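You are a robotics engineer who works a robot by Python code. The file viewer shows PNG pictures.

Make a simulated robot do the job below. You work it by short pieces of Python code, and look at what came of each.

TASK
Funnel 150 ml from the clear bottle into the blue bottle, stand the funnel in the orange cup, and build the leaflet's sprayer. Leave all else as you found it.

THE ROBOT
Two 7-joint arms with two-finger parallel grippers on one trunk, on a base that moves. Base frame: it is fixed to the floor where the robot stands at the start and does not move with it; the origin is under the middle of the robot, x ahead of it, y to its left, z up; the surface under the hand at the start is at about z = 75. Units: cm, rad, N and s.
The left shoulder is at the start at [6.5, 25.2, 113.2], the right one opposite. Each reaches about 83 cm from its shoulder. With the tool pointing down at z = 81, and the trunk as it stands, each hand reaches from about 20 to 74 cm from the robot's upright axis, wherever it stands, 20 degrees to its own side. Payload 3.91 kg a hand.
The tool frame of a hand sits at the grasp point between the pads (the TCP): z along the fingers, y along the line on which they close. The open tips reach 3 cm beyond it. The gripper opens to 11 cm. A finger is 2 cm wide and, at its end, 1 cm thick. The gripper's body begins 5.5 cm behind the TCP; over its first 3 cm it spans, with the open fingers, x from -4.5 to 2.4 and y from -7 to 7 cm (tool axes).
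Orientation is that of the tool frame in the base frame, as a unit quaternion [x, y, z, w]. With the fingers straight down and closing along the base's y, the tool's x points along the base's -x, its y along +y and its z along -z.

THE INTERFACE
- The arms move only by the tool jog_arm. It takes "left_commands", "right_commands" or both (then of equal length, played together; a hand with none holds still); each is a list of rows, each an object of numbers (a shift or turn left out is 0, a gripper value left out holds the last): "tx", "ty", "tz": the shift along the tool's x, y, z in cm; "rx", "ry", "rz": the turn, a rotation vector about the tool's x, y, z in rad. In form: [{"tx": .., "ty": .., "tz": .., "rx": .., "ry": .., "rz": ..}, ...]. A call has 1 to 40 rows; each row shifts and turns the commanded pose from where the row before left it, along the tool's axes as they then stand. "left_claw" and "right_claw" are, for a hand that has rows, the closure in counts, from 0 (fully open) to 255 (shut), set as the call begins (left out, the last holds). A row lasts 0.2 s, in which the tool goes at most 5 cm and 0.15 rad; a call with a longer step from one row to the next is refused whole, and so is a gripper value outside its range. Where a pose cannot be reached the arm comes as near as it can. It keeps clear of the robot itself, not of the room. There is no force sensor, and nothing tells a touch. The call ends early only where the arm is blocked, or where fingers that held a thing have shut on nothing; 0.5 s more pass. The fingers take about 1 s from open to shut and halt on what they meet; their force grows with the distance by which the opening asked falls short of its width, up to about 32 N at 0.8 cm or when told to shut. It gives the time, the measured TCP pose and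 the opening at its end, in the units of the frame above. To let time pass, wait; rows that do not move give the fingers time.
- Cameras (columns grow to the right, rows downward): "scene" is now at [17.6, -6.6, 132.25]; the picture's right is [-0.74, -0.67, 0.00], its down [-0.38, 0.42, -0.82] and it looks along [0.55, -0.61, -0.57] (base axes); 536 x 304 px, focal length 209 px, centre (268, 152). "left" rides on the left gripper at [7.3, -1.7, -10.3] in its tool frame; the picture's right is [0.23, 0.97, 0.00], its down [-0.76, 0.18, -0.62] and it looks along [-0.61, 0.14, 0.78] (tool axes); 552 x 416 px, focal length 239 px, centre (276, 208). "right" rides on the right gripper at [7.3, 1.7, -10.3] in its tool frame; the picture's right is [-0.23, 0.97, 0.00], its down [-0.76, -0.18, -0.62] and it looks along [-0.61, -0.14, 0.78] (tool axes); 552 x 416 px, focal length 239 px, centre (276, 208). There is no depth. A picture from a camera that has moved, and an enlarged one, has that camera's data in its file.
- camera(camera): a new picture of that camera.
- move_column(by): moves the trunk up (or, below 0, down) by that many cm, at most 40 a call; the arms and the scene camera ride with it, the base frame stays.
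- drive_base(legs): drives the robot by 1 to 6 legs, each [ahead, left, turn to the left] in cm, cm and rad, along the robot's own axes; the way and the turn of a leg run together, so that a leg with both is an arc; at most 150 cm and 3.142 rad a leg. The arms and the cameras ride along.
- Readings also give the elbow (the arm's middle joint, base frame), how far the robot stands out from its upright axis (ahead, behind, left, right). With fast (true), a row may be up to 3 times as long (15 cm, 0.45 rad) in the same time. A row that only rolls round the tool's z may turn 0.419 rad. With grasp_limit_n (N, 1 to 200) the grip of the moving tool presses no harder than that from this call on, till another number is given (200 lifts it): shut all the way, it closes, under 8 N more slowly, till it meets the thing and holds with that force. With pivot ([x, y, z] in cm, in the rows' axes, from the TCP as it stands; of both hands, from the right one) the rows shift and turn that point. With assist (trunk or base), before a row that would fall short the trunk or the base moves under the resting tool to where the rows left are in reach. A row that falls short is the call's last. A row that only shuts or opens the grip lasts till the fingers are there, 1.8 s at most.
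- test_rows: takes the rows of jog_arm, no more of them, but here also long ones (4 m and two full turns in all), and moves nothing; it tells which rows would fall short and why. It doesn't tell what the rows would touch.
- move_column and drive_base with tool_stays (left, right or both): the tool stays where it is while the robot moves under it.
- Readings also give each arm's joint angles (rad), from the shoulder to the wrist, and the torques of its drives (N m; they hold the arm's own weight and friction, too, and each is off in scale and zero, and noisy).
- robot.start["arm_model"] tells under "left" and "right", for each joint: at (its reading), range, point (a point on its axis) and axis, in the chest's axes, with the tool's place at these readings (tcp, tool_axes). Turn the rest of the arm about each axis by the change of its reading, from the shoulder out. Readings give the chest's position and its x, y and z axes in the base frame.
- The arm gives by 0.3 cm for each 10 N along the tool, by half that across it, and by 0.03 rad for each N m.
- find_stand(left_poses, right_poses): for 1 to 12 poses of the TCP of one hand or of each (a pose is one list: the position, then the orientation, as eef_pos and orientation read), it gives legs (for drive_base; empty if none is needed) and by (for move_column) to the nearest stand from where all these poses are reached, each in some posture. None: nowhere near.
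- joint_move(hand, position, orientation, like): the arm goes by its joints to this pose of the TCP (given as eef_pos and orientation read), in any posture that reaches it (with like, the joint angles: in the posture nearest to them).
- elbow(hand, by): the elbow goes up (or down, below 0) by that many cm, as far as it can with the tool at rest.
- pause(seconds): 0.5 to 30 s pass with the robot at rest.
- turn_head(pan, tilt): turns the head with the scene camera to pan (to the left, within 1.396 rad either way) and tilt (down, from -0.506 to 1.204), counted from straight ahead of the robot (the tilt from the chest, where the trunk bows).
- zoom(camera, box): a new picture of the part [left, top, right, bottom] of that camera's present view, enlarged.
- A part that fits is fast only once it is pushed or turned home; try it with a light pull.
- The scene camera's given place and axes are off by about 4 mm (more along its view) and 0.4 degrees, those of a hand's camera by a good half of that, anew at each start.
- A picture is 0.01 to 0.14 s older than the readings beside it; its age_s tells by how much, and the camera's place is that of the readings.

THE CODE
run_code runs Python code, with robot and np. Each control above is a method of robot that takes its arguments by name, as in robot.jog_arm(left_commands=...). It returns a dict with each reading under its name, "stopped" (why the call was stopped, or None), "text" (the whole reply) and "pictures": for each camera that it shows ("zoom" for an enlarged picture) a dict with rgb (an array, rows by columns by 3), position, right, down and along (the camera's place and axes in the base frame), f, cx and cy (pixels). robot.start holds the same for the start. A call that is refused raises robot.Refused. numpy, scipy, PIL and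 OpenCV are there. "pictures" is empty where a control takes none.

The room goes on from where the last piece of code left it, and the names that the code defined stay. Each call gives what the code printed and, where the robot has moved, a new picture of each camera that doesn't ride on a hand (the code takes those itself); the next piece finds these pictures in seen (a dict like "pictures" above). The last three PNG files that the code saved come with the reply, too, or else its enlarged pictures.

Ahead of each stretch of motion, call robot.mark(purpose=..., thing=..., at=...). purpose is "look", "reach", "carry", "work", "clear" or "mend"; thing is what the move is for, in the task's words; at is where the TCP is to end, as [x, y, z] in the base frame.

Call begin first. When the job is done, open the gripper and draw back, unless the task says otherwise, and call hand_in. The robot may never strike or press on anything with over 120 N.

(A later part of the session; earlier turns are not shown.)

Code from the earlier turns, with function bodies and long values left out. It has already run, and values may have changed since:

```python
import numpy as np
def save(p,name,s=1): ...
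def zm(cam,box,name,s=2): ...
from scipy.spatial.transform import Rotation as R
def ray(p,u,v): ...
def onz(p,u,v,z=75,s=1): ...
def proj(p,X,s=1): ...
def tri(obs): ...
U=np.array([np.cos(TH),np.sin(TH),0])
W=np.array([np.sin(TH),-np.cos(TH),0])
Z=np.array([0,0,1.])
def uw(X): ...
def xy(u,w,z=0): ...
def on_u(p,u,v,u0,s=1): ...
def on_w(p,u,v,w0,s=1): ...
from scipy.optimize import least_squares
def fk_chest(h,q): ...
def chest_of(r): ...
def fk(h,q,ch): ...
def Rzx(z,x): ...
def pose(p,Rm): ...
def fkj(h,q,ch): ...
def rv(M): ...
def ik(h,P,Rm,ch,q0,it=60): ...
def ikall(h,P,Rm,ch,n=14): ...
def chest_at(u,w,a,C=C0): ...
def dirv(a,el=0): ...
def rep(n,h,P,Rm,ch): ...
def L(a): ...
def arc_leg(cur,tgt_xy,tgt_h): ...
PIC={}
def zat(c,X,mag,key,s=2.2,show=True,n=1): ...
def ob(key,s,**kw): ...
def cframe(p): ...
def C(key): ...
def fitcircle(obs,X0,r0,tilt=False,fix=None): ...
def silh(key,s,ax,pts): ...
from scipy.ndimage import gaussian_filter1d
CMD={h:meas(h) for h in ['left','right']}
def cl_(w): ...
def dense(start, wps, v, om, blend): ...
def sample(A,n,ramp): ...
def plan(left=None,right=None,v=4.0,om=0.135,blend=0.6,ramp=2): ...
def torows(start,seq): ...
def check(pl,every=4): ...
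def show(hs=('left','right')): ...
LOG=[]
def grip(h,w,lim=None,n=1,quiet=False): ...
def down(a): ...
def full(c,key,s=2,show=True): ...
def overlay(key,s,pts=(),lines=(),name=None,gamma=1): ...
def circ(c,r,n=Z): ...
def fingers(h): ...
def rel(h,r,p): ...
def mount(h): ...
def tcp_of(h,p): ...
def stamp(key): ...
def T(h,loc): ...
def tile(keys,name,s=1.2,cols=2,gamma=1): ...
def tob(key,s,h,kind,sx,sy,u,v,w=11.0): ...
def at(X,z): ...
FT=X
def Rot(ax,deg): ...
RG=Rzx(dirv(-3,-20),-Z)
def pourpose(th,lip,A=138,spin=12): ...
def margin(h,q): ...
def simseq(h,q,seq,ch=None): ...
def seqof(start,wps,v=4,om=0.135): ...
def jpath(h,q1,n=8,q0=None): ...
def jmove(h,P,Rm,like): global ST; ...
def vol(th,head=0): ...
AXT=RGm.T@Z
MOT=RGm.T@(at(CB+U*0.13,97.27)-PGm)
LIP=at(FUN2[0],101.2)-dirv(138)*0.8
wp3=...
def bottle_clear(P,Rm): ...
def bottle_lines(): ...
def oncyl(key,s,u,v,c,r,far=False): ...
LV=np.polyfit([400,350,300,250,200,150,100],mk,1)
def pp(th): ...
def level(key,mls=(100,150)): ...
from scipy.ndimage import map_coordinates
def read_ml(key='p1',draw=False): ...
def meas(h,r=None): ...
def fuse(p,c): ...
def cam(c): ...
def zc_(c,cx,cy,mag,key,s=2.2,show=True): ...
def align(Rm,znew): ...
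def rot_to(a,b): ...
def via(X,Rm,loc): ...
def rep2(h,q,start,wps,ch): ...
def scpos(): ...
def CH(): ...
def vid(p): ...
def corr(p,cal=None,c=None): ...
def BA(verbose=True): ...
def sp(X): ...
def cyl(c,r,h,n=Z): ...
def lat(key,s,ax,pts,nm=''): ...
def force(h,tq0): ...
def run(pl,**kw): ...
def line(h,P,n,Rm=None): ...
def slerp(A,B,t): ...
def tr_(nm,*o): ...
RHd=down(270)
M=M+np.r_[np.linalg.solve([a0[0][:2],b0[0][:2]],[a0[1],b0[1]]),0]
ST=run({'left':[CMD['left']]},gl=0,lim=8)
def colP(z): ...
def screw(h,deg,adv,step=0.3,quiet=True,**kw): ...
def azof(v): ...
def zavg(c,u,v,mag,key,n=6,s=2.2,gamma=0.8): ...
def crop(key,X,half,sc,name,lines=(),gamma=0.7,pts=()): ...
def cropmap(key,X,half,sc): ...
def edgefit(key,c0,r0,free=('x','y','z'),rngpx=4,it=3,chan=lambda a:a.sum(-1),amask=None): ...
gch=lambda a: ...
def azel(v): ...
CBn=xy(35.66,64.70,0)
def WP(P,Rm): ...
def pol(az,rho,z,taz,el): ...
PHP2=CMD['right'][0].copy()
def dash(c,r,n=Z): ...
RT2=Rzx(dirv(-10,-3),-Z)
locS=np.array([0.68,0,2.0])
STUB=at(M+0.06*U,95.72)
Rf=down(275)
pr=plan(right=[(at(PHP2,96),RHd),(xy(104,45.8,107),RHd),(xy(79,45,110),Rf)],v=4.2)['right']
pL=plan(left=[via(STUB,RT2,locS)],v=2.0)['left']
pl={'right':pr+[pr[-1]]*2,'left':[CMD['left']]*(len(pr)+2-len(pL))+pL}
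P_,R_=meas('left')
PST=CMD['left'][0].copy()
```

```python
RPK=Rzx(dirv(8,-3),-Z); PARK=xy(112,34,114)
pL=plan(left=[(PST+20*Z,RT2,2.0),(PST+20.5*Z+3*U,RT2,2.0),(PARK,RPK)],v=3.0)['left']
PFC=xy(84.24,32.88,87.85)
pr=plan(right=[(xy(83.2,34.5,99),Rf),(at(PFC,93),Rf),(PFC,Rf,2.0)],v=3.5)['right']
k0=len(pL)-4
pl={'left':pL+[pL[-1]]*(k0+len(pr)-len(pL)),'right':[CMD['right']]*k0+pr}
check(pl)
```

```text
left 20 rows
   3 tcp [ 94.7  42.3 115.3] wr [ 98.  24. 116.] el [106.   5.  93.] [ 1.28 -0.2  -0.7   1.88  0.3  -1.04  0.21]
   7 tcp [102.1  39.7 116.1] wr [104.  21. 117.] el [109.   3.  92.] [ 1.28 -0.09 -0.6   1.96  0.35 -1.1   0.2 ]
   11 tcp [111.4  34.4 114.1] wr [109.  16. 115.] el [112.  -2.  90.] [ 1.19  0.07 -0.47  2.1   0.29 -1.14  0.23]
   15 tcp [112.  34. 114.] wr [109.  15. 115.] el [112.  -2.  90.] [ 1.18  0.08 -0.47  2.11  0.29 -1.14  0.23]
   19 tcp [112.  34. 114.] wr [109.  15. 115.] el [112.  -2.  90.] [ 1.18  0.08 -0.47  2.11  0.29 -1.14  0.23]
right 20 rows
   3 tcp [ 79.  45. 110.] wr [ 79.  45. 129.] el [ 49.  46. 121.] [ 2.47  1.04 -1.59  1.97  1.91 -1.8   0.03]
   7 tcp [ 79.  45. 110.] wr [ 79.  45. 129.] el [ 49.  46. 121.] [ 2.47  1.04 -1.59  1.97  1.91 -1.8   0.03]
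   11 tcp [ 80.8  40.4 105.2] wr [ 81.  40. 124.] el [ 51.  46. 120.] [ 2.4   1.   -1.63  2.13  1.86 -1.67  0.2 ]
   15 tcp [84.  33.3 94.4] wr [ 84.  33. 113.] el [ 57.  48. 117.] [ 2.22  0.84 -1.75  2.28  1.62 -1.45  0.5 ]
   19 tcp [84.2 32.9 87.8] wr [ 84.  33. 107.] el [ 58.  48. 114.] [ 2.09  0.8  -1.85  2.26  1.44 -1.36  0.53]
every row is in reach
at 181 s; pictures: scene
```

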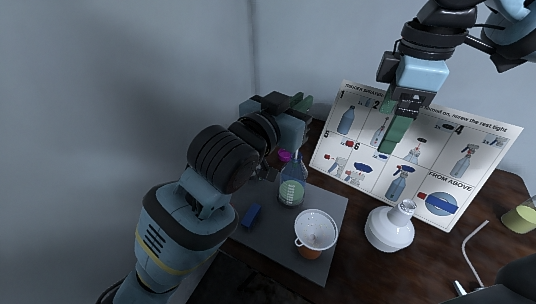

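```python
robot.mark(purpose='mend',thing='funnel (back into the blue bottle for the top-up)',at=L(PFC))
r=run(pl)
full('right','rf1',show=False); overlay('rf1',2,lines=dash(xy(84.14,32.86,86.5),4.7)+fingers('right'))
full('left','lf1')
```

```text
t 185.2 chest [ 75.41  -3.56 114.4 ]
left tcp [112.03  33.93 113.95] err [ 0.03 -0.07 -0.05] rot [-0.04 -0.1  -0.07] grip 1.02 el [112.  -2.  90.] q [ 1.16  0.08 -0.46  2.11  0.29 -1.13  0.22] tq [14.54, -2.79, 4.03, 5.02, -0.43, 0.77, -0.01]
right tcp [84.09 32.94 87.82] err [-0.15  0.06 -0.03] rot [ 0.19  0.02 -0.16] grip 10.98 el [ 58.  48. 113.] q [ 2.07  0.81 -1.83  2.25  1.43 -1.37  0.53] tq [13.5, 0.17, 7.22, 0.34, 0.09, 0.1, 0.06]
at 185 s; pictures: scene, rf1.png, lf1.png
```

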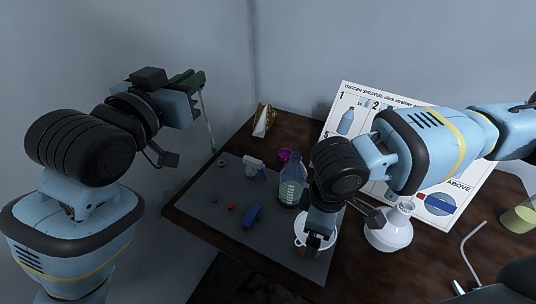

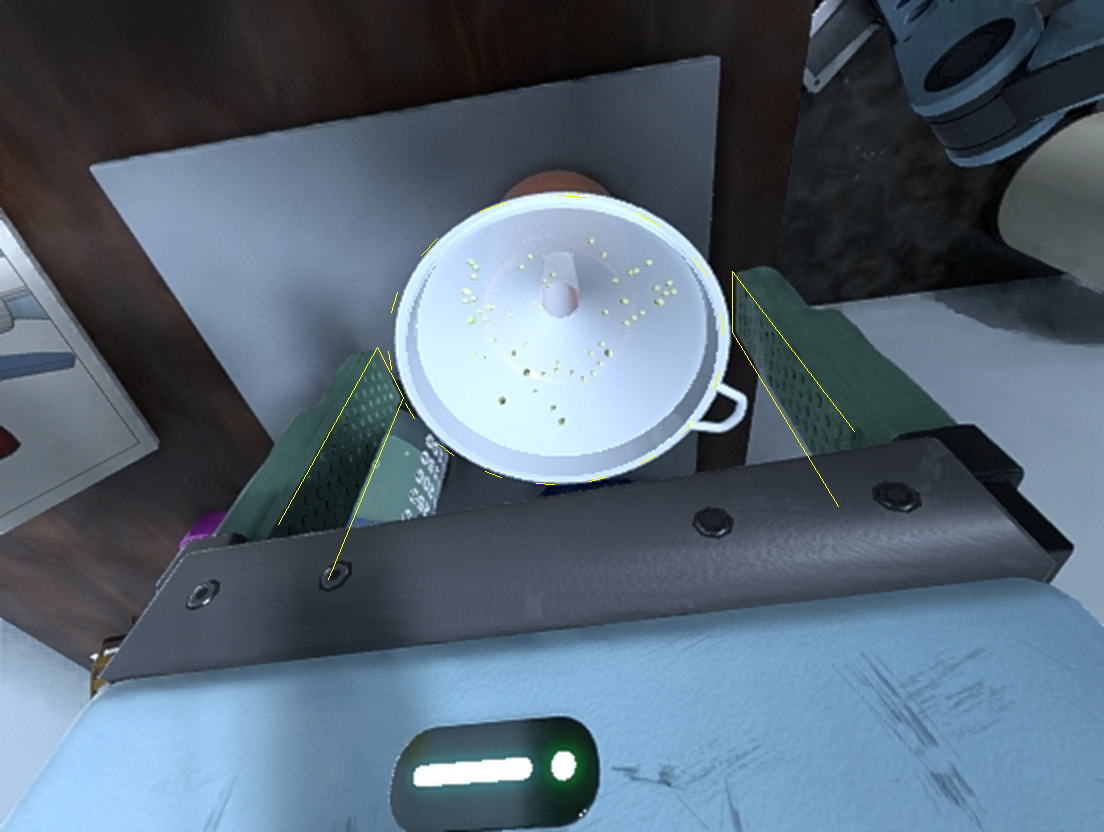

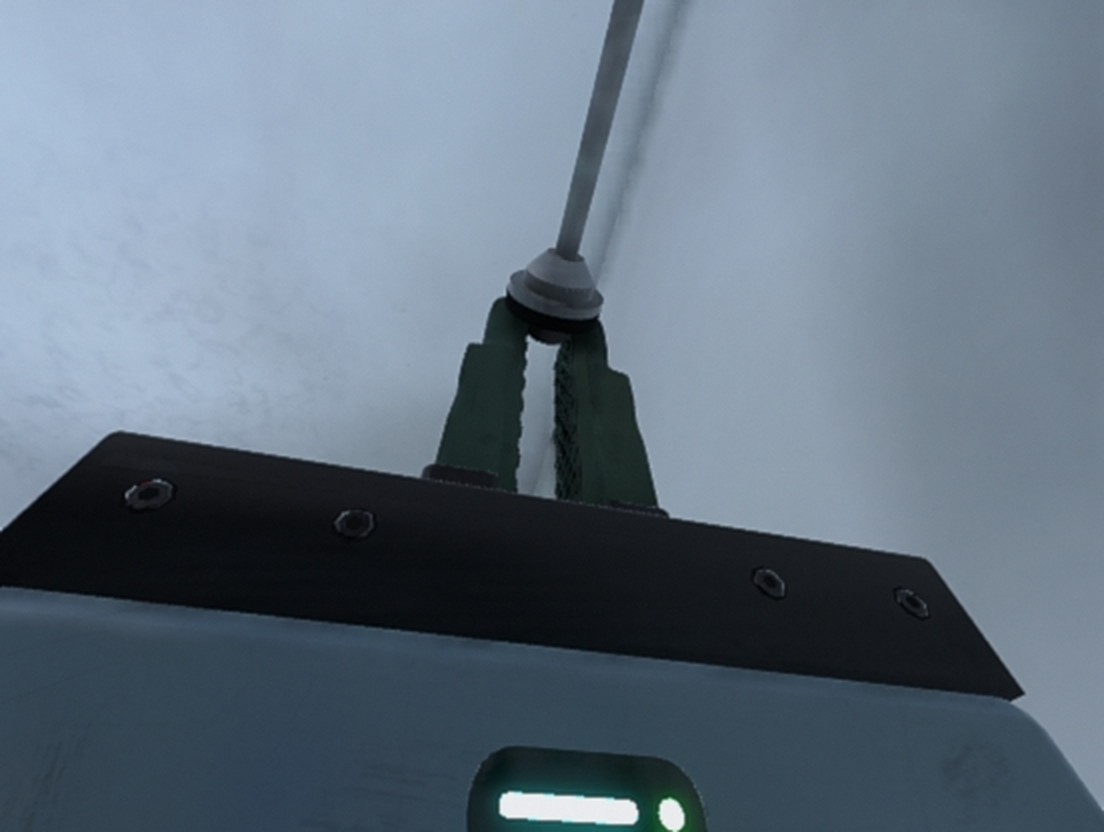

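```python
r=run({'right':[(PFC-0.12*W+0.04*U,Rf)]},gr=0,lim=8); PFC2=CMD['right'][0].copy(); print(ST['left_grip_width'],FT)
if 8.2<ST['right_grip_width']<9.5:
    PFM=xy(94.22,44.30,107.6)
    robot.mark(purpose='mend',thing='funnel (back into the blue bottle for the top-up)',at=L(at(PFM,100.1)))
    pl=plan(right=[(at(PFC2,97),Rf,3.0),(xy(86.5,35.5,106),Rf),(xy(91,40.6,109.3),Rf),(at(PFM,109),Rf),(PFM,Rf,1.5)],v=3.5)
    r=run(pl)
zat('scene',at(M,96),5,'sf2',2.5,n=2); zat('right',at(M,97),2.5,'rf2',n=2,show=False); overlay('rf2',2.2,lines=dash(at(M,94.6),1.3))
```

```text
t 186.4 chest [ 75.41  -3.56 114.4 ]
right tcp [84.12 32.83 87.8 ] err [-0.16  0.07 -0.05] rot [ 0.23  0.05 -0.17] grip 9.47 el [ 58.  48. 113.] q [ 2.07  0.81 -1.83  2.26  1.43 -1.37  0.53] tq [13.82, -0.02, 7.35, 0.6, 0.19, 0.01, 0.05]
1.02 [ 82.88 -62.85  97.9 ]
t 189.4 chest [ 75.54  -3.56 114.15]
right tcp [ 94.09  44.35 107.48] err [-0.13  0.05 -0.12] rot [ 0.14  0.16 -0.15] grip 8.66 el [ 64.  47. 122.] q [ 2.36  0.61 -1.62  1.6   1.84 -1.69  0.07] tq [17.95, -0.18, 8.36, -1.65, 0.1, 0.08, 0.15]
at 189 s; pictures: scene, sf2.png, rf2.png
```

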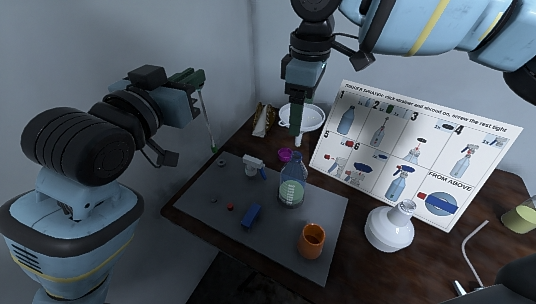

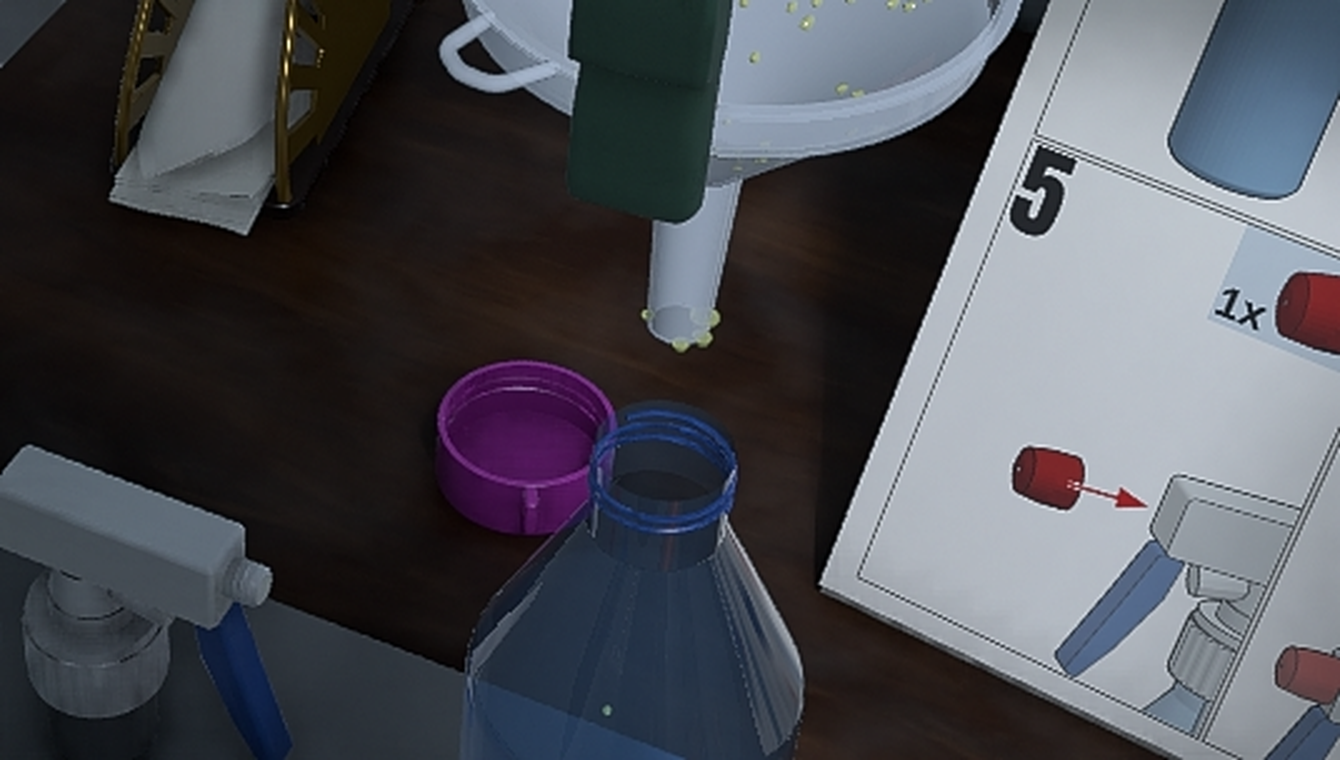

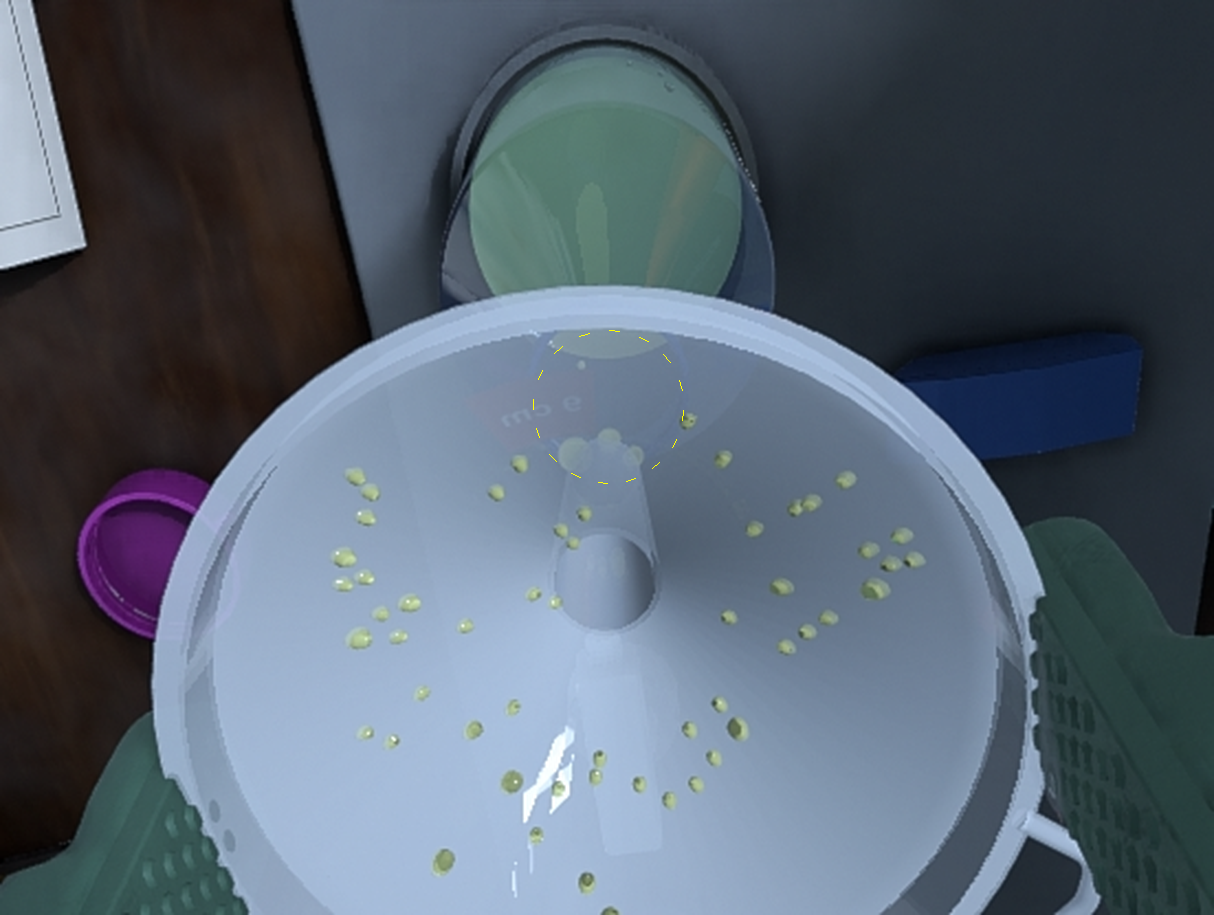

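```python
pts_=[(607,286),(420,320),(290,405),(200,510),(153,680),(780,313),(900,380),(990,475),(1040,585)]
rays_=[ray(C('rf2'),u/2.2,v/2.2) for u,v in pts_]+[ray(C('sf2'),u/2.5,v/2.5) for u,v in [(780,123),(880,108),(960,70),(1010,15),(520,68)]]
def res(x):
    c=x[:3]; n=np.array([x[3],x[4],1]); n/=np.linalg.norm(n)
    return [np.linalg.norm(o+d*((c-o)@n)/(d@n)-c)-4.7 for o,d in rays_]+[x[3]*0.3,x[4]*0.3]
so=least_squares(res,np.r_[at(M,106),0,0]); print(uw(so.x[:3]),uw(np.r_[so.x[3:],1]),np.abs(so.fun).max())
print(tri([(C('sf2'),681,325,2.5),(C('rf2'),603,478,2.2)]))
tp=tri([(C('sf2'),681,325,2.5),(C('rf2'),603,478,2.2)]); tp=tp[0] if isinstance(tp,tuple) else tp; print(uw(tp))
```

```text
[ 94.1   44.36 105.94] [0.05 0.03 1.  ] 0.09232628195575732
(array([ 82.75, -63.06,  97.78]), [0.02, 0.02])
[94.1  44.38 97.78]
at 189 s; pictures: none, as the robot has not moved
```

```python
tq1=np.array(ST['right_joint torques']); PFM2=PFM-7.27*Z-0.05*W
r=run(plan(right=[(PFM2,Rf)],v=1.8)); print(force('right',tq1))
r=grip('right',11,lim=200,quiet=True)
zat('scene',at(M,96),5,'sf3',2.5,n=2,show=False); overlay('sf3',2.5,lines=dash(at(M,98.64),4.7))
PGn=xy(35.70,63.92,86.27)
out_=[(at(PFM2,106),Rf,3.0),(pol(38,49,112,45,-65)[0],slerp(Rf,pol(15,51,113,18,-40)[1],0.5)),pol(15,52,113,18,-40),pol(-10,53,110,0,-27),WP(xy(36.0,61.8,104),RG),WP(xy(35.8,61.8,100),RG)]
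pl=plan(right=out_,v=4.5); check(pl,3)
```

```text
t 191.1 chest [ 75.53  -3.57 114.19]
right tcp [ 94.09  44.38 100.31] err [-0.13  0.13 -0.02] rot [ 0.13  0.15 -0.17] grip 8.66 el [ 63.  47. 119.] q [ 2.25  0.64 -1.68  1.67  1.74 -1.57  0.09] tq [18.04, 0.1, 8.6, -1.1, 0.16, 0.04, 0.1]
[ 0.36  0.5  -0.53]
right 25 rows
   2 tcp [ 93.9  44.7 105.7] wr [ 94.  44. 125.] el [ 63.  46. 121.] [ 2.33  0.64 -1.64  1.64  1.79 -1.64  0.1 ]
   5 tcp [ 91.   49.  109.2] wr [ 88.  46. 128.] el [ 57.  47. 122.] [ 2.41  0.8  -1.63  1.75  1.67 -1.56  0.35]
   8 tcp [ 87.2  53.9 111.9] wr [ 82.  47. 129.] el [ 52.  46. 122.] [ 2.46  0.96 -1.63  1.85  1.48 -1.5   0.62]
   11 tcp [ 78.9  59.8 112.6] wr [ 73.  49. 127.] el [ 44.  44. 119.] [ 2.48  1.22 -1.65  1.98  1.25 -1.43  0.84]
   14 tcp [ 69.5  64.9 112.7] wr [ 65.  51. 125.] el [ 37.  41. 116.] [ 2.47  1.45 -1.66  2.03  1.01 -1.36  1.01]
   17 tcp [ 56.4  66.2 111. ] wr [ 55.  50. 121.] el [ 31.  34. 111.] [ 2.46  1.79 -1.67  2.12  0.83 -1.27  0.96]
   20 tcp [ 43.9  65.  107.7] wr [ 44.  48. 116.] el [ 26.  24. 107.] [ 2.45  2.12 -1.71  2.14  0.68 -1.04  0.89]
   23 tcp [ 36.   61.9 101. ] wr [ 37.  44. 108.] el [ 26.  16. 103.] [ 2.48  2.4  -1.86  2.12  0.54 -0.73  0.81]
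   24 tcp [ 35.8  61.8 100. ] wr [ 37.  44. 106.] el [ 26.  15. 103.] [ 2.49  2.41 -1.89  2.11  0.52 -0.7   0.82]
every row is in reach
at 192 s; pictures: scene, sf3.png
```

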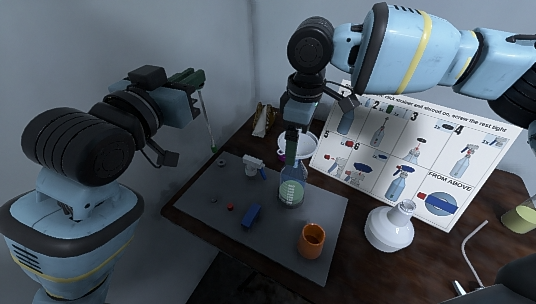

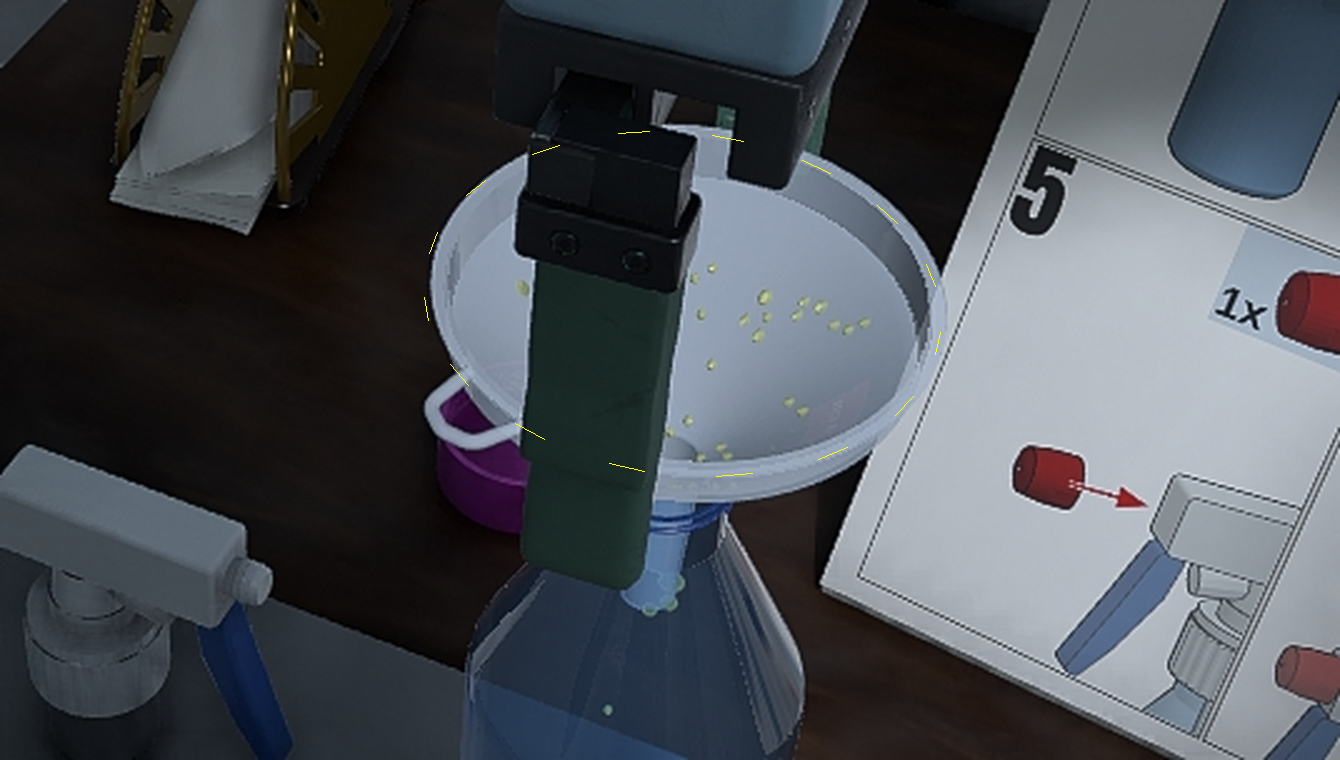

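```python
fa=[[xy(37,46,93),xy(28,17,99)],[xy(37,46,75.3),xy(28,17,75.3)]]
overlay('S1',2.5,lines=fa); overlay('S0',2.5,lines=fa)
```

```text
at 192 s; pictures: S1.png, S0.png
```

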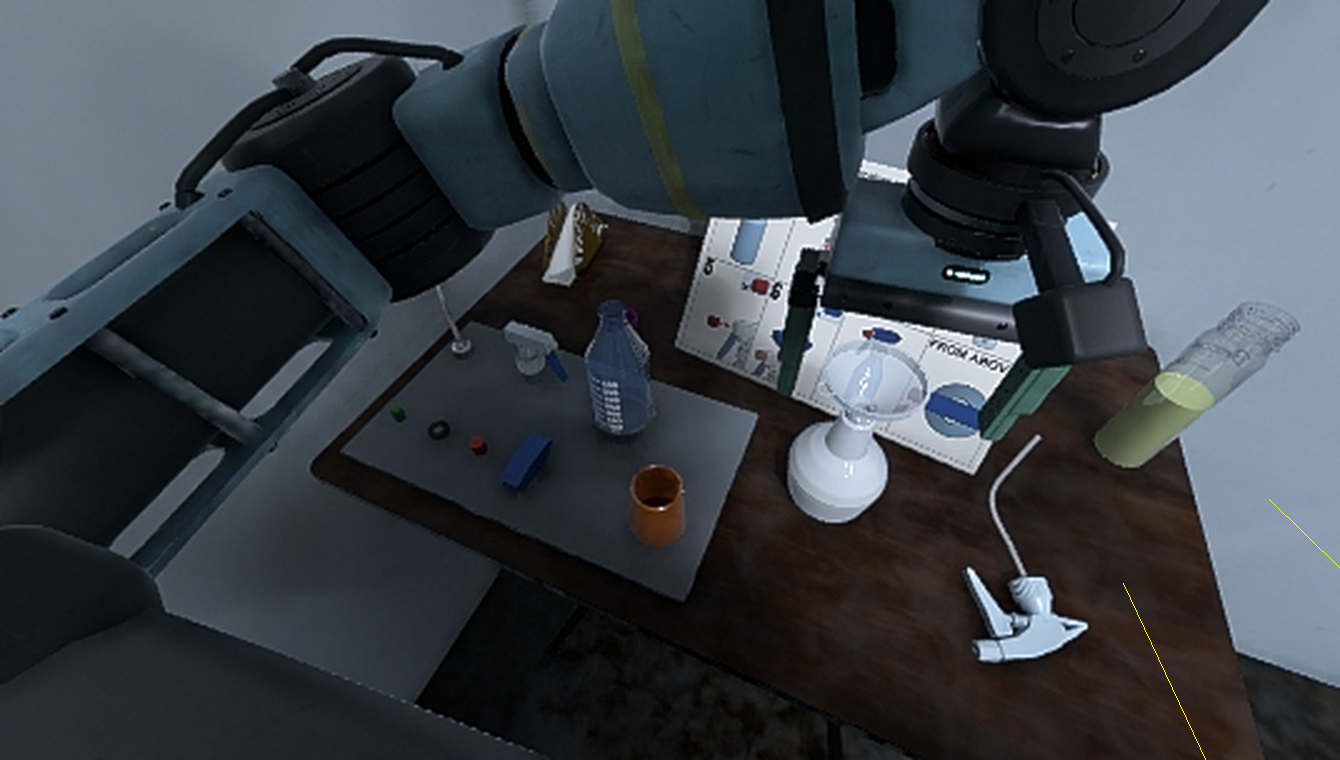

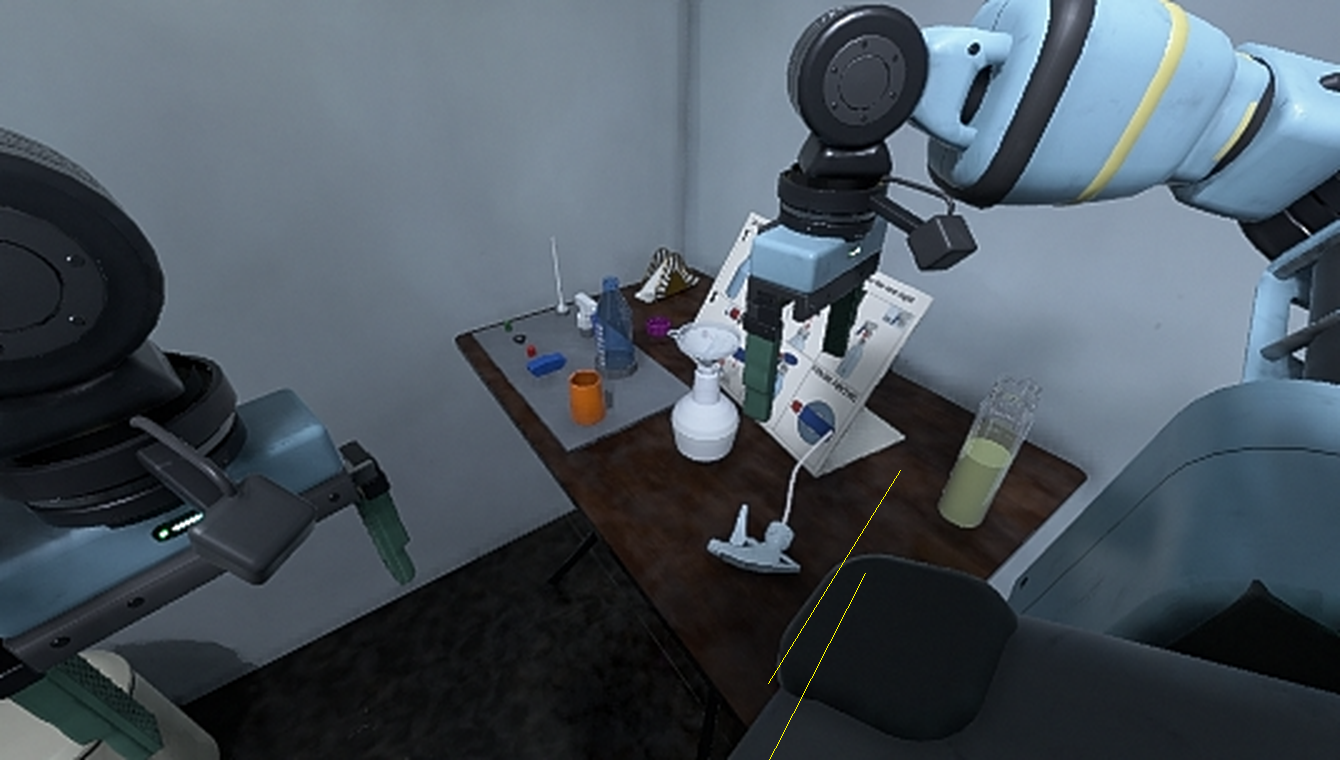

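```python
out2=out_[:5]+[WP(xy(35.75,62.0,92),RG)+(3.5,),WP(PGn,RG)+(2.0,)]
pl=plan(right=out2,v=4.5)
t_=robot.test_rows(right_commands=torows(CMD['right'],pl['right']))['text']; print(t_)
if t_.startswith('every'):
    robot.mark(purpose='mend',thing='clear bottle (top-up)',at=L(PGn))
    r=run(pl)
    full('right','rc1',show=False); overlay('rc1',2,lines=dash(at(CBn,80.75),2.73)+fingers('right'))
    P_,R_=meas('right'); print(R_.T@(at(CBn,97.27)-P_),MOT)
```

```text
every row is in reach
t 198.4 chest [ 75.53  -3.57 114.19]
right tcp [35.52 63.91 86.31] err [-0.18 -0.01  0.04] rot [-0.04  0.29  0.01] grip 10.96 el [ 27.  17. 100.] q [ 2.61  2.38 -2.31  1.85 -0.04 -0.46  1.26] tq [-2.74, -8.9, 8.35, 3.27, -0.12, 0.23, 0.06]
[-10.57   0.24  -3.01] [-10.66   0.05  -3.  ]
at 198 s; pictures: scene, rc1.png
```

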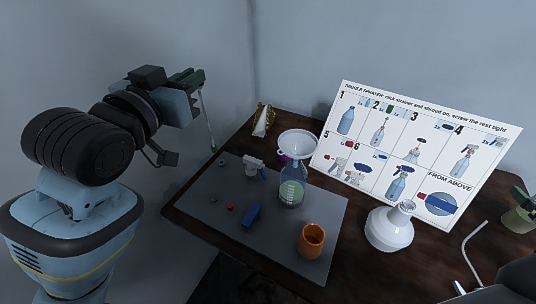

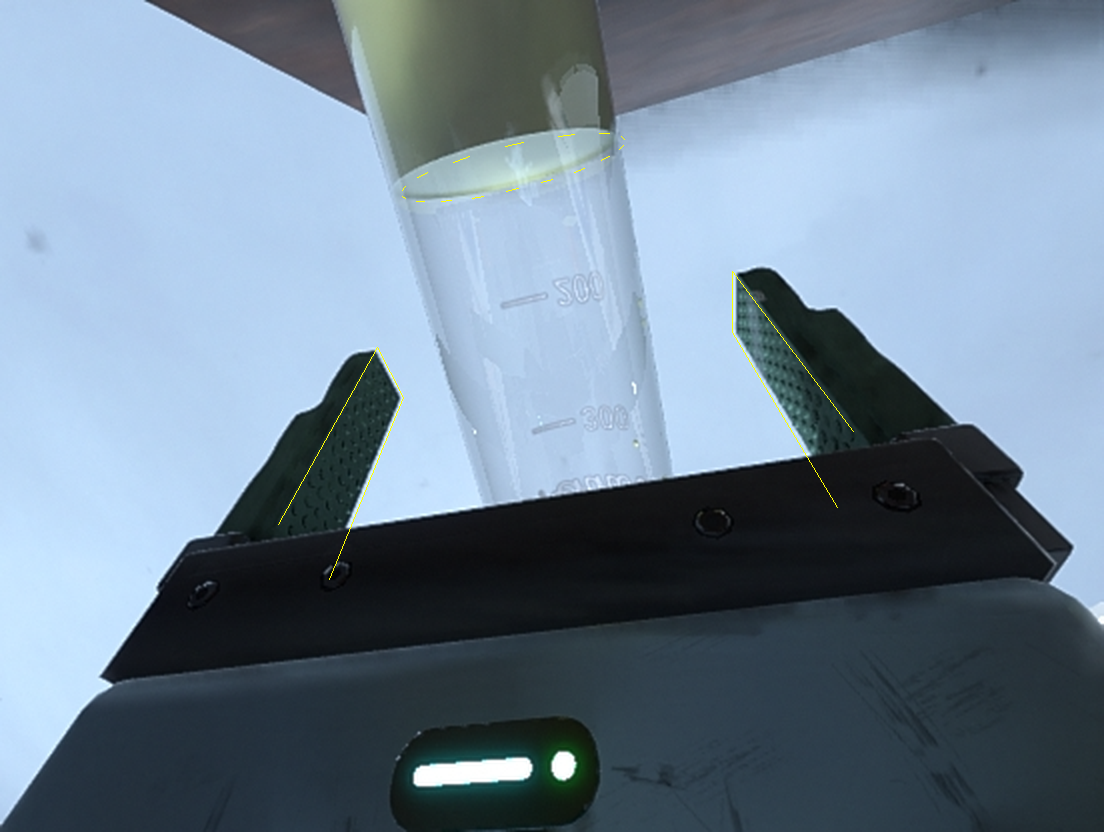

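```python
r=grip('right',0,lim=28)
zavg('right',255,84,3.5,'cl0',n=3)
UVB=proj(cam('scene'),at(M,81))
def read2(key='q1'):
    p=zc_('scene',UVB[0],UVB[1],6,key,show=False); p['cam']='scene'; 
    pc=corr(PIC['q0'] if 'q0' in PIC else p); a=p['rgb'].astype(float); gb=a[...,1]-a[...,2]
    d0=np.arctan2(*(M-pc['position'])[[1,0]]); mls=np.arange(110,200,0.25); out=[]
    for da in np.radians(np.linspace(-35,15,26)):
        uv=np.array([proj(pc,at(M,np.polyval(LV,m))+3.5*np.array([np.cos(d0+da),np.sin(d0+da),0])) for m in (mls[0],mls[-1])])-0.5
        uv=np.linspace(uv[0],uv[1],len(mls))
        g=map_coordinates(gb,[uv[:,1],uv[:,0]],order=1); out.append(mls[np.argmin(gaussian_filter1d(g,12,order=1))])
    return float(np.mean(np.sort(out)[5:-5]))
print([round(read2('q0'),2)]+[round(read2(),2) for i in range(4)])
crop('q0',at(M,81.5),6,80,'q0.png')
carry_=[WP(at(PGn,94),RG)+(3.0,),WP(xy(41,63,108),Rzx(dirv(0,-20),-Z)),pol(0,50,113,8,-20),WP(xy(72,61,111.5),wp3[2][1]),WP(xy(84,55.5,103),wp3[3][1]),pourpose(72,LIP+0.4*Z)]
pl=plan(right=carry_,v=4.0,om=0.1); check(pl,3)
def leafz(X): q=uw(X); w0=54+(q[0]-52)*4.5/40; return 75.3+np.clip((q[1]-w0)/13.5,0,1)*24.2 if 50<q[0]<94 else 75.3
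for p_,R_ in pl['right']:
    m=p_+R_@MOT; ax_=R_@AXT; print(uw(p_).round(),round(np.degrees(np.arccos(ax_[2]))),'clr %.1f'%bottle_clear(p_,R_),'leaf %.1f'%min(X[2]-leafz(X) for X in circ(m-ax_*21.8,2.8,ax_)))
Rq=R.from_quat(LOG[12]['right_orientation']).as_matrix(); print('old final tilt',np.degrees(np.arccos((Rq@AXT)[2])),uw(pourpose(85.2,LIP)[0]),uw(np.array(LOG[12]['right_eef_pos'])))
```

```text
t 200.3 chest [ 75.53  -3.57 114.18]
right tcp [35.52 63.91 86.29] err [-0.18 -0.01  0.02] rot [-0.02  0.32  0.  ] grip 5.47 el [ 27.  17. 100.] q [ 2.61  2.38 -2.31  1.85 -0.04 -0.46  1.26] tq [-2.45, -8.95, 8.39, 3.56, -0.17, 0.32, 0.1]
[142.86, 142.8, 142.77, 142.77, 142.77]
right 30 rows
   2 tcp [35.8 63.9 92.2] wr [37. 46. 99.] el [ 26.  18. 104.] [ 2.43  2.32 -2.13  1.96  0.11 -0.53  1.24]
   5 tcp [ 39.   63.3 102.7] wr [ 39.  45. 109.] el [ 25.  18. 111.] [ 2.16  2.27 -1.74  2.13  0.42 -0.68  1.16]
   8 tcp [ 46.9  63.6 109.7] wr [ 46.  46. 116.] el [ 25.  23. 113.] [ 2.08  2.13 -1.49  2.23  0.61 -0.89  1.13]
   11 tcp [ 57.8  64.4 112.7] wr [ 55.  47. 119.] el [ 29.  31. 114.] [ 2.08  1.85 -1.39  2.25  0.62 -1.1   1.16]
   14 tcp [ 66.2  62.5 112.1] wr [ 61.  46. 119.] el [ 32.  36. 114.] [ 2.05  1.7  -1.38  2.29  0.63 -1.11  1.02]
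   17 tcp [ 73.5  60.3 110.4] wr [ 65.  45. 118.] el [ 35.  39. 114.] [ 2.02  1.55 -1.39  2.31  0.61 -1.1   0.85]
   20 tcp [ 78.6  58.  106.8] wr [ 69.  43. 114.] el [ 38.  41. 113.] [ 1.96  1.45 -1.46  2.33  0.46 -1.05  0.72]
   23 tcp [ 83.5  55.7 103.3] wr [ 72.  42. 110.] el [ 41.  43. 112.] [ 1.92  1.33 -1.53  2.31  0.35 -1.03  0.54]
   26 tcp [ 84.9  54.  101.6] wr [ 75.  39. 108.] el [ 44.  45. 111.] [ 1.89  1.23 -1.6   2.34  0.18 -1.22  0.4 ]
   29 tcp [ 85.6  53.  100.5] wr [ 76.  38. 106.] el [ 46.  46. 110.] [ 1.88  1.15 -1.65  2.35  0.06 -1.36  0.3 ]
every row is in reach
[36. 64. 87.] 0 clr 33.3 leaf 0.9
[36. 64. 89.] 0 clr 33.3 leaf 3.1
[36. 64. 92.] 0 clr 33.3 leaf 6.1
[36. 64. 95.] 0 clr 32.7 leaf 9.4
[38. 64. 99.] 0 clr 31.6 leaf 13.0
[ 39.  63. 103.] 0 clr 30.3 leaf 16.7
[ 41.  63. 106.] 0 clr 29.1 leaf 20.1
[ 43.  63. 108.] 0 clr 27.5 leaf 22.4
[ 47.  64. 110.] 0 clr 25.3 leaf 23.7
[ 51.  64. 111.] 0 clr 23.5 leaf 0.6
[ 54.  64. 112.] 0 clr 22.1 leaf 1.6
[ 58.  64. 113.] 1 clr 21.1 leaf 2.5
[ 61.  64. 113.] 3 clr 19.9 leaf 3.8
[ 64.  63. 112.] 7 clr 18.7 leaf 5.1
[ 66.  63. 112.] 10 clr 17.7 leaf 6.4
[ 69.  62. 112.] 13 clr 17.0 leaf 7.6
[ 72.  61. 111.] 16 clr 16.5 leaf 8.6
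[ 74.  60. 110.] 20 clr 16.0 leaf 8.8
[ 75.  60. 109.] 24 clr 15.6 leaf 8.7
[ 77.  59. 108.] 28 clr 15.4 leaf 8.6
[ 79.  58. 107.] 32 clr 14.9 leaf 8.5
[ 80.  57. 106.] 36 clr 12.6 leaf 8.5
[ 82.  56. 104.] 40 clr 10.2 leaf 8.6
[ 83.  56. 103.] 45 clr 8.0 leaf 8.8
[ 84.  55. 103.] 50 clr 6.4 leaf 9.1
[ 85.  55. 102.] 55 clr 5.1 leaf 9.5
[ 85.  54. 102.] 61 clr 3.7 leaf 10.0
[ 85.  54. 101.] 67 clr 2.4 leaf 10.6
[ 85.  53. 101.] 71 clr 1.4 leaf 11.1
[ 86.  53. 101.] 72 clr 1.1 leaf 11.3
old final tilt 86.2632892280218 [ 85.59  52.94 102.73] [ 85.73  52.98 102.57]
at 200 s; pictures: scene, cl0.png, q0.png
```

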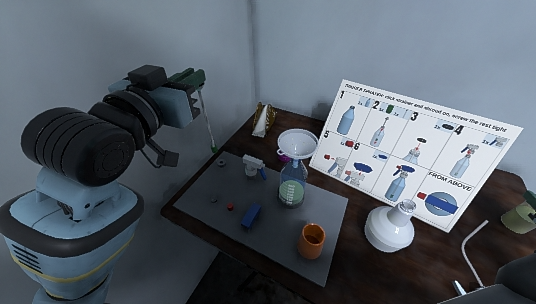

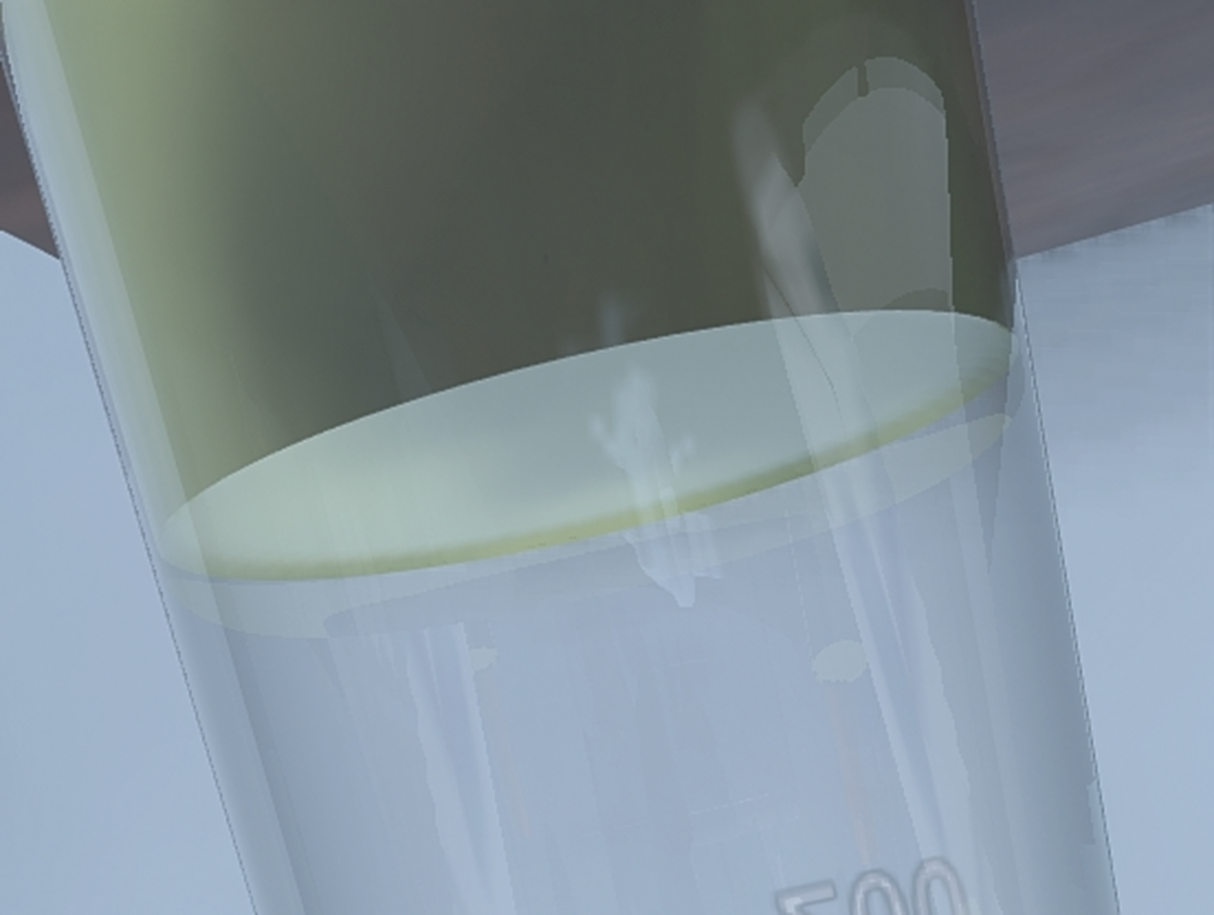

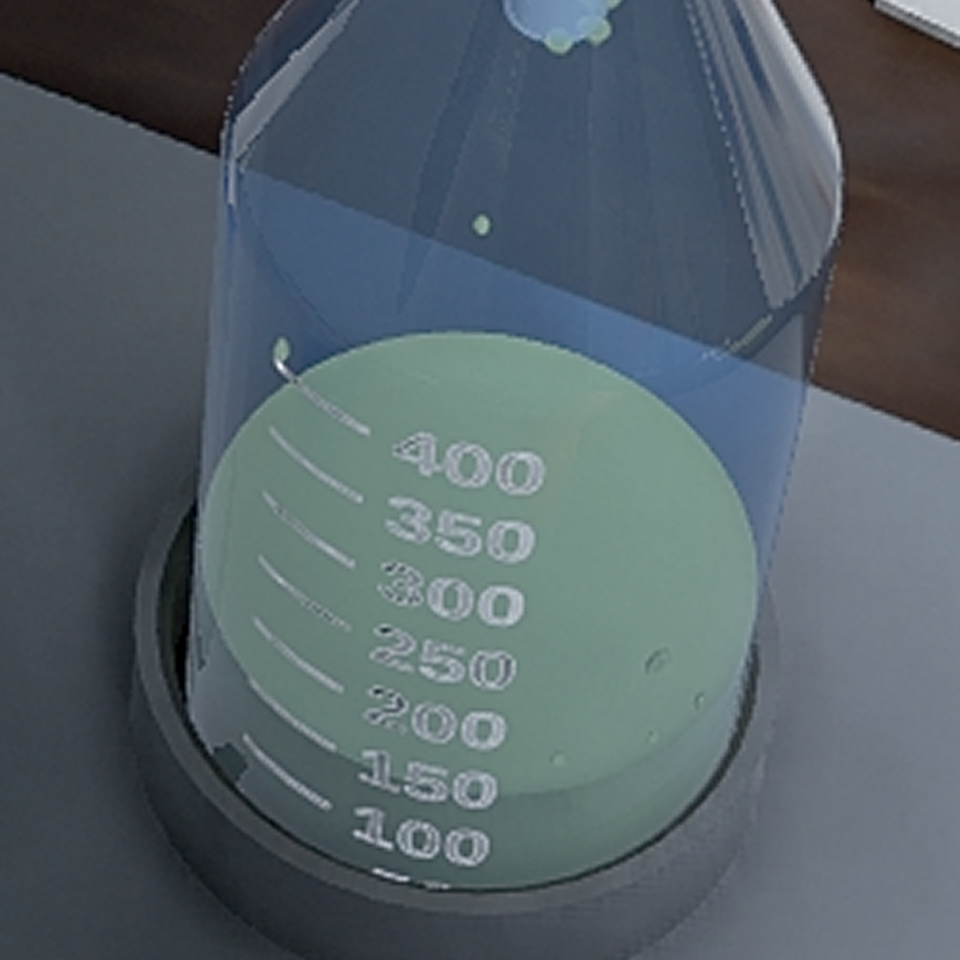

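```python
carry_=[WP(at(PGn,95),RG)+(3.0,),WP(xy(40,62.5,110),Rzx(dirv(0,-20),-Z)),pol(0,49.5,115.5,8,-20),WP(xy(72,61,112),wp3[2][1]),WP(xy(84,55.5,103.3),wp3[3][1]),pourpose(72,LIP+0.6*Z),pourpose(78,LIP+0.1*Z),pourpose(82,LIP)]
pl=plan(right=carry_,v=4.0,om=0.09,ramp=3); print(len(pl['right']),min(bottle_clear(*x) for x in pl['right']))
t_=robot.test_rows(right_commands=torows(CMD['right'],pl['right']))['text']; print(t_)
if t_.startswith('every'):
    robot.mark(purpose='mend',thing='clear bottle (top-up)',at=L(pl['right'][-1][0]))
    r=run(pl)
    zat('scene',at(M,101),3.2,'sp3',2.5,n=2,show=False); overlay('sp3',2.5,lines=bottle_lines()+dash(at(M,98.64),4.7),pts=[LIP])
    print([round(read2(),2) for i in range(3)])
```

```text
36 1.3505216159970468
every row is in reach
t 207.8 chest [ 75.53  -3.55 114.2 ]
right tcp [ 85.38  52.98 102.11] err [-0.17 -0.01  0.  ] rot [ 0.12 -0.03  0.08] grip 5.46 el [ 47.  46. 109.] q [ 1.8   1.13 -1.54  2.37  0.03 -1.44  0.09] tq [13.28, 2.46, 8.82, 1.17, -0.96, 0.05, -0.02]
tilt 82.17
[142.17, 142.09, 142.11]
at 208 s; pictures: scene, sp3.png
```

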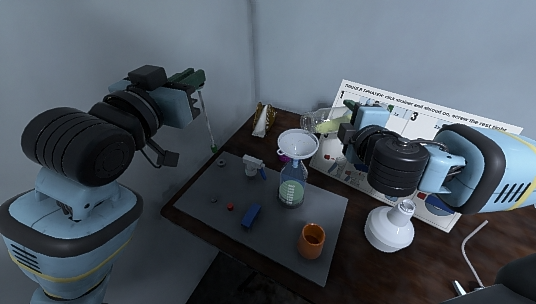

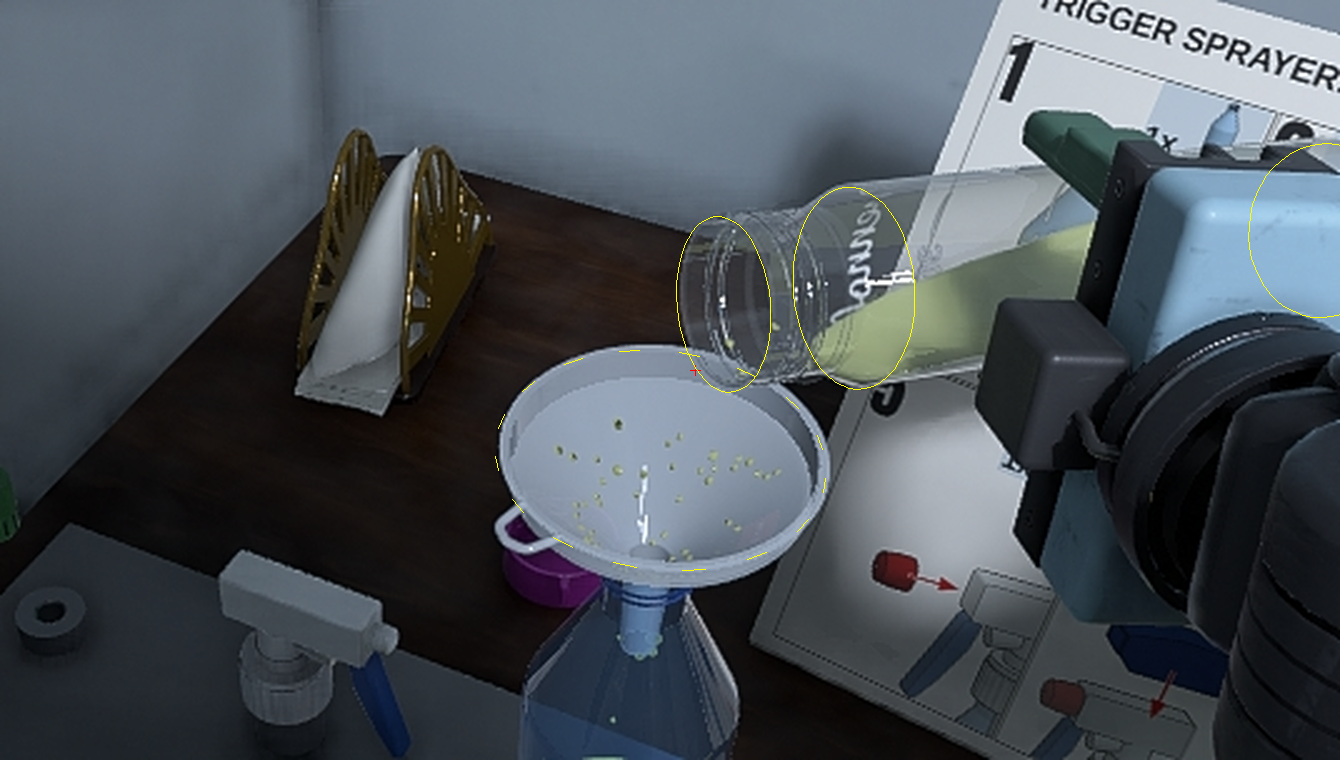

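```python
robot.mark(purpose='work',thing='clear bottle: funnel the rest of the 150 ml into the blue bottle',at=L(pourpose(86.5,LIP)[0]))
base=142.1; tgtv=base+11.5
seq=[pourpose(t,LIP) for t in [82.5,83.2,83.9,84.5,85.0,85.4,85.7,85.9]]
r=run({'right':seq},quiet=True); thn=85.9; prev=base; tprev=r['time_s']-1
for i in range(16):
    v_=read2(); rate=(v_-prev)/(r['time_s']-tprev); print(round(thn,2),r['time_s'],round(v_,2),round(rate,2))
    if v_+max(rate,0)*0.8>=tgtv-0.5: break
    prev=v_; tprev=r['time_s']
    d_=0.2 if rate<0.6 else (0.1 if rate<1.8 else 0.0)
    r=run({'right':[pourpose(thn+d_/2,LIP),pourpose(thn+d_,LIP)]},quiet=True); thn+=d_
zat('scene',at(M,99),3.2,'sp4',2.5)
seq=[pourpose(t,LIP+dz_*Z) for t,dz_ in [(thn-1.2,0),(thn-3.5,0),(thn-6.5,0.1),(thn-9,0.2),(thn-10,0.25)]]
r=run({'right':seq},quiet=True); print([round(read2(),2) for i in range(3)])
zat('scene',at(M,99),3.2,'sp5',2.5); crop('q1',at(M,81.5),6,80,'q1.png')
```

```text
85.9 210.3 143.22 1.12
86.0 210.9 145.8 4.3
86.0 211.4 146.06 0.53
86.2 212.0 148.31 3.75
86.2 212.5 152.45 8.28
[156.98, 156.75, 156.83]
at 214 s; pictures: scene, sp4.png, sp5.png, q1.png
```

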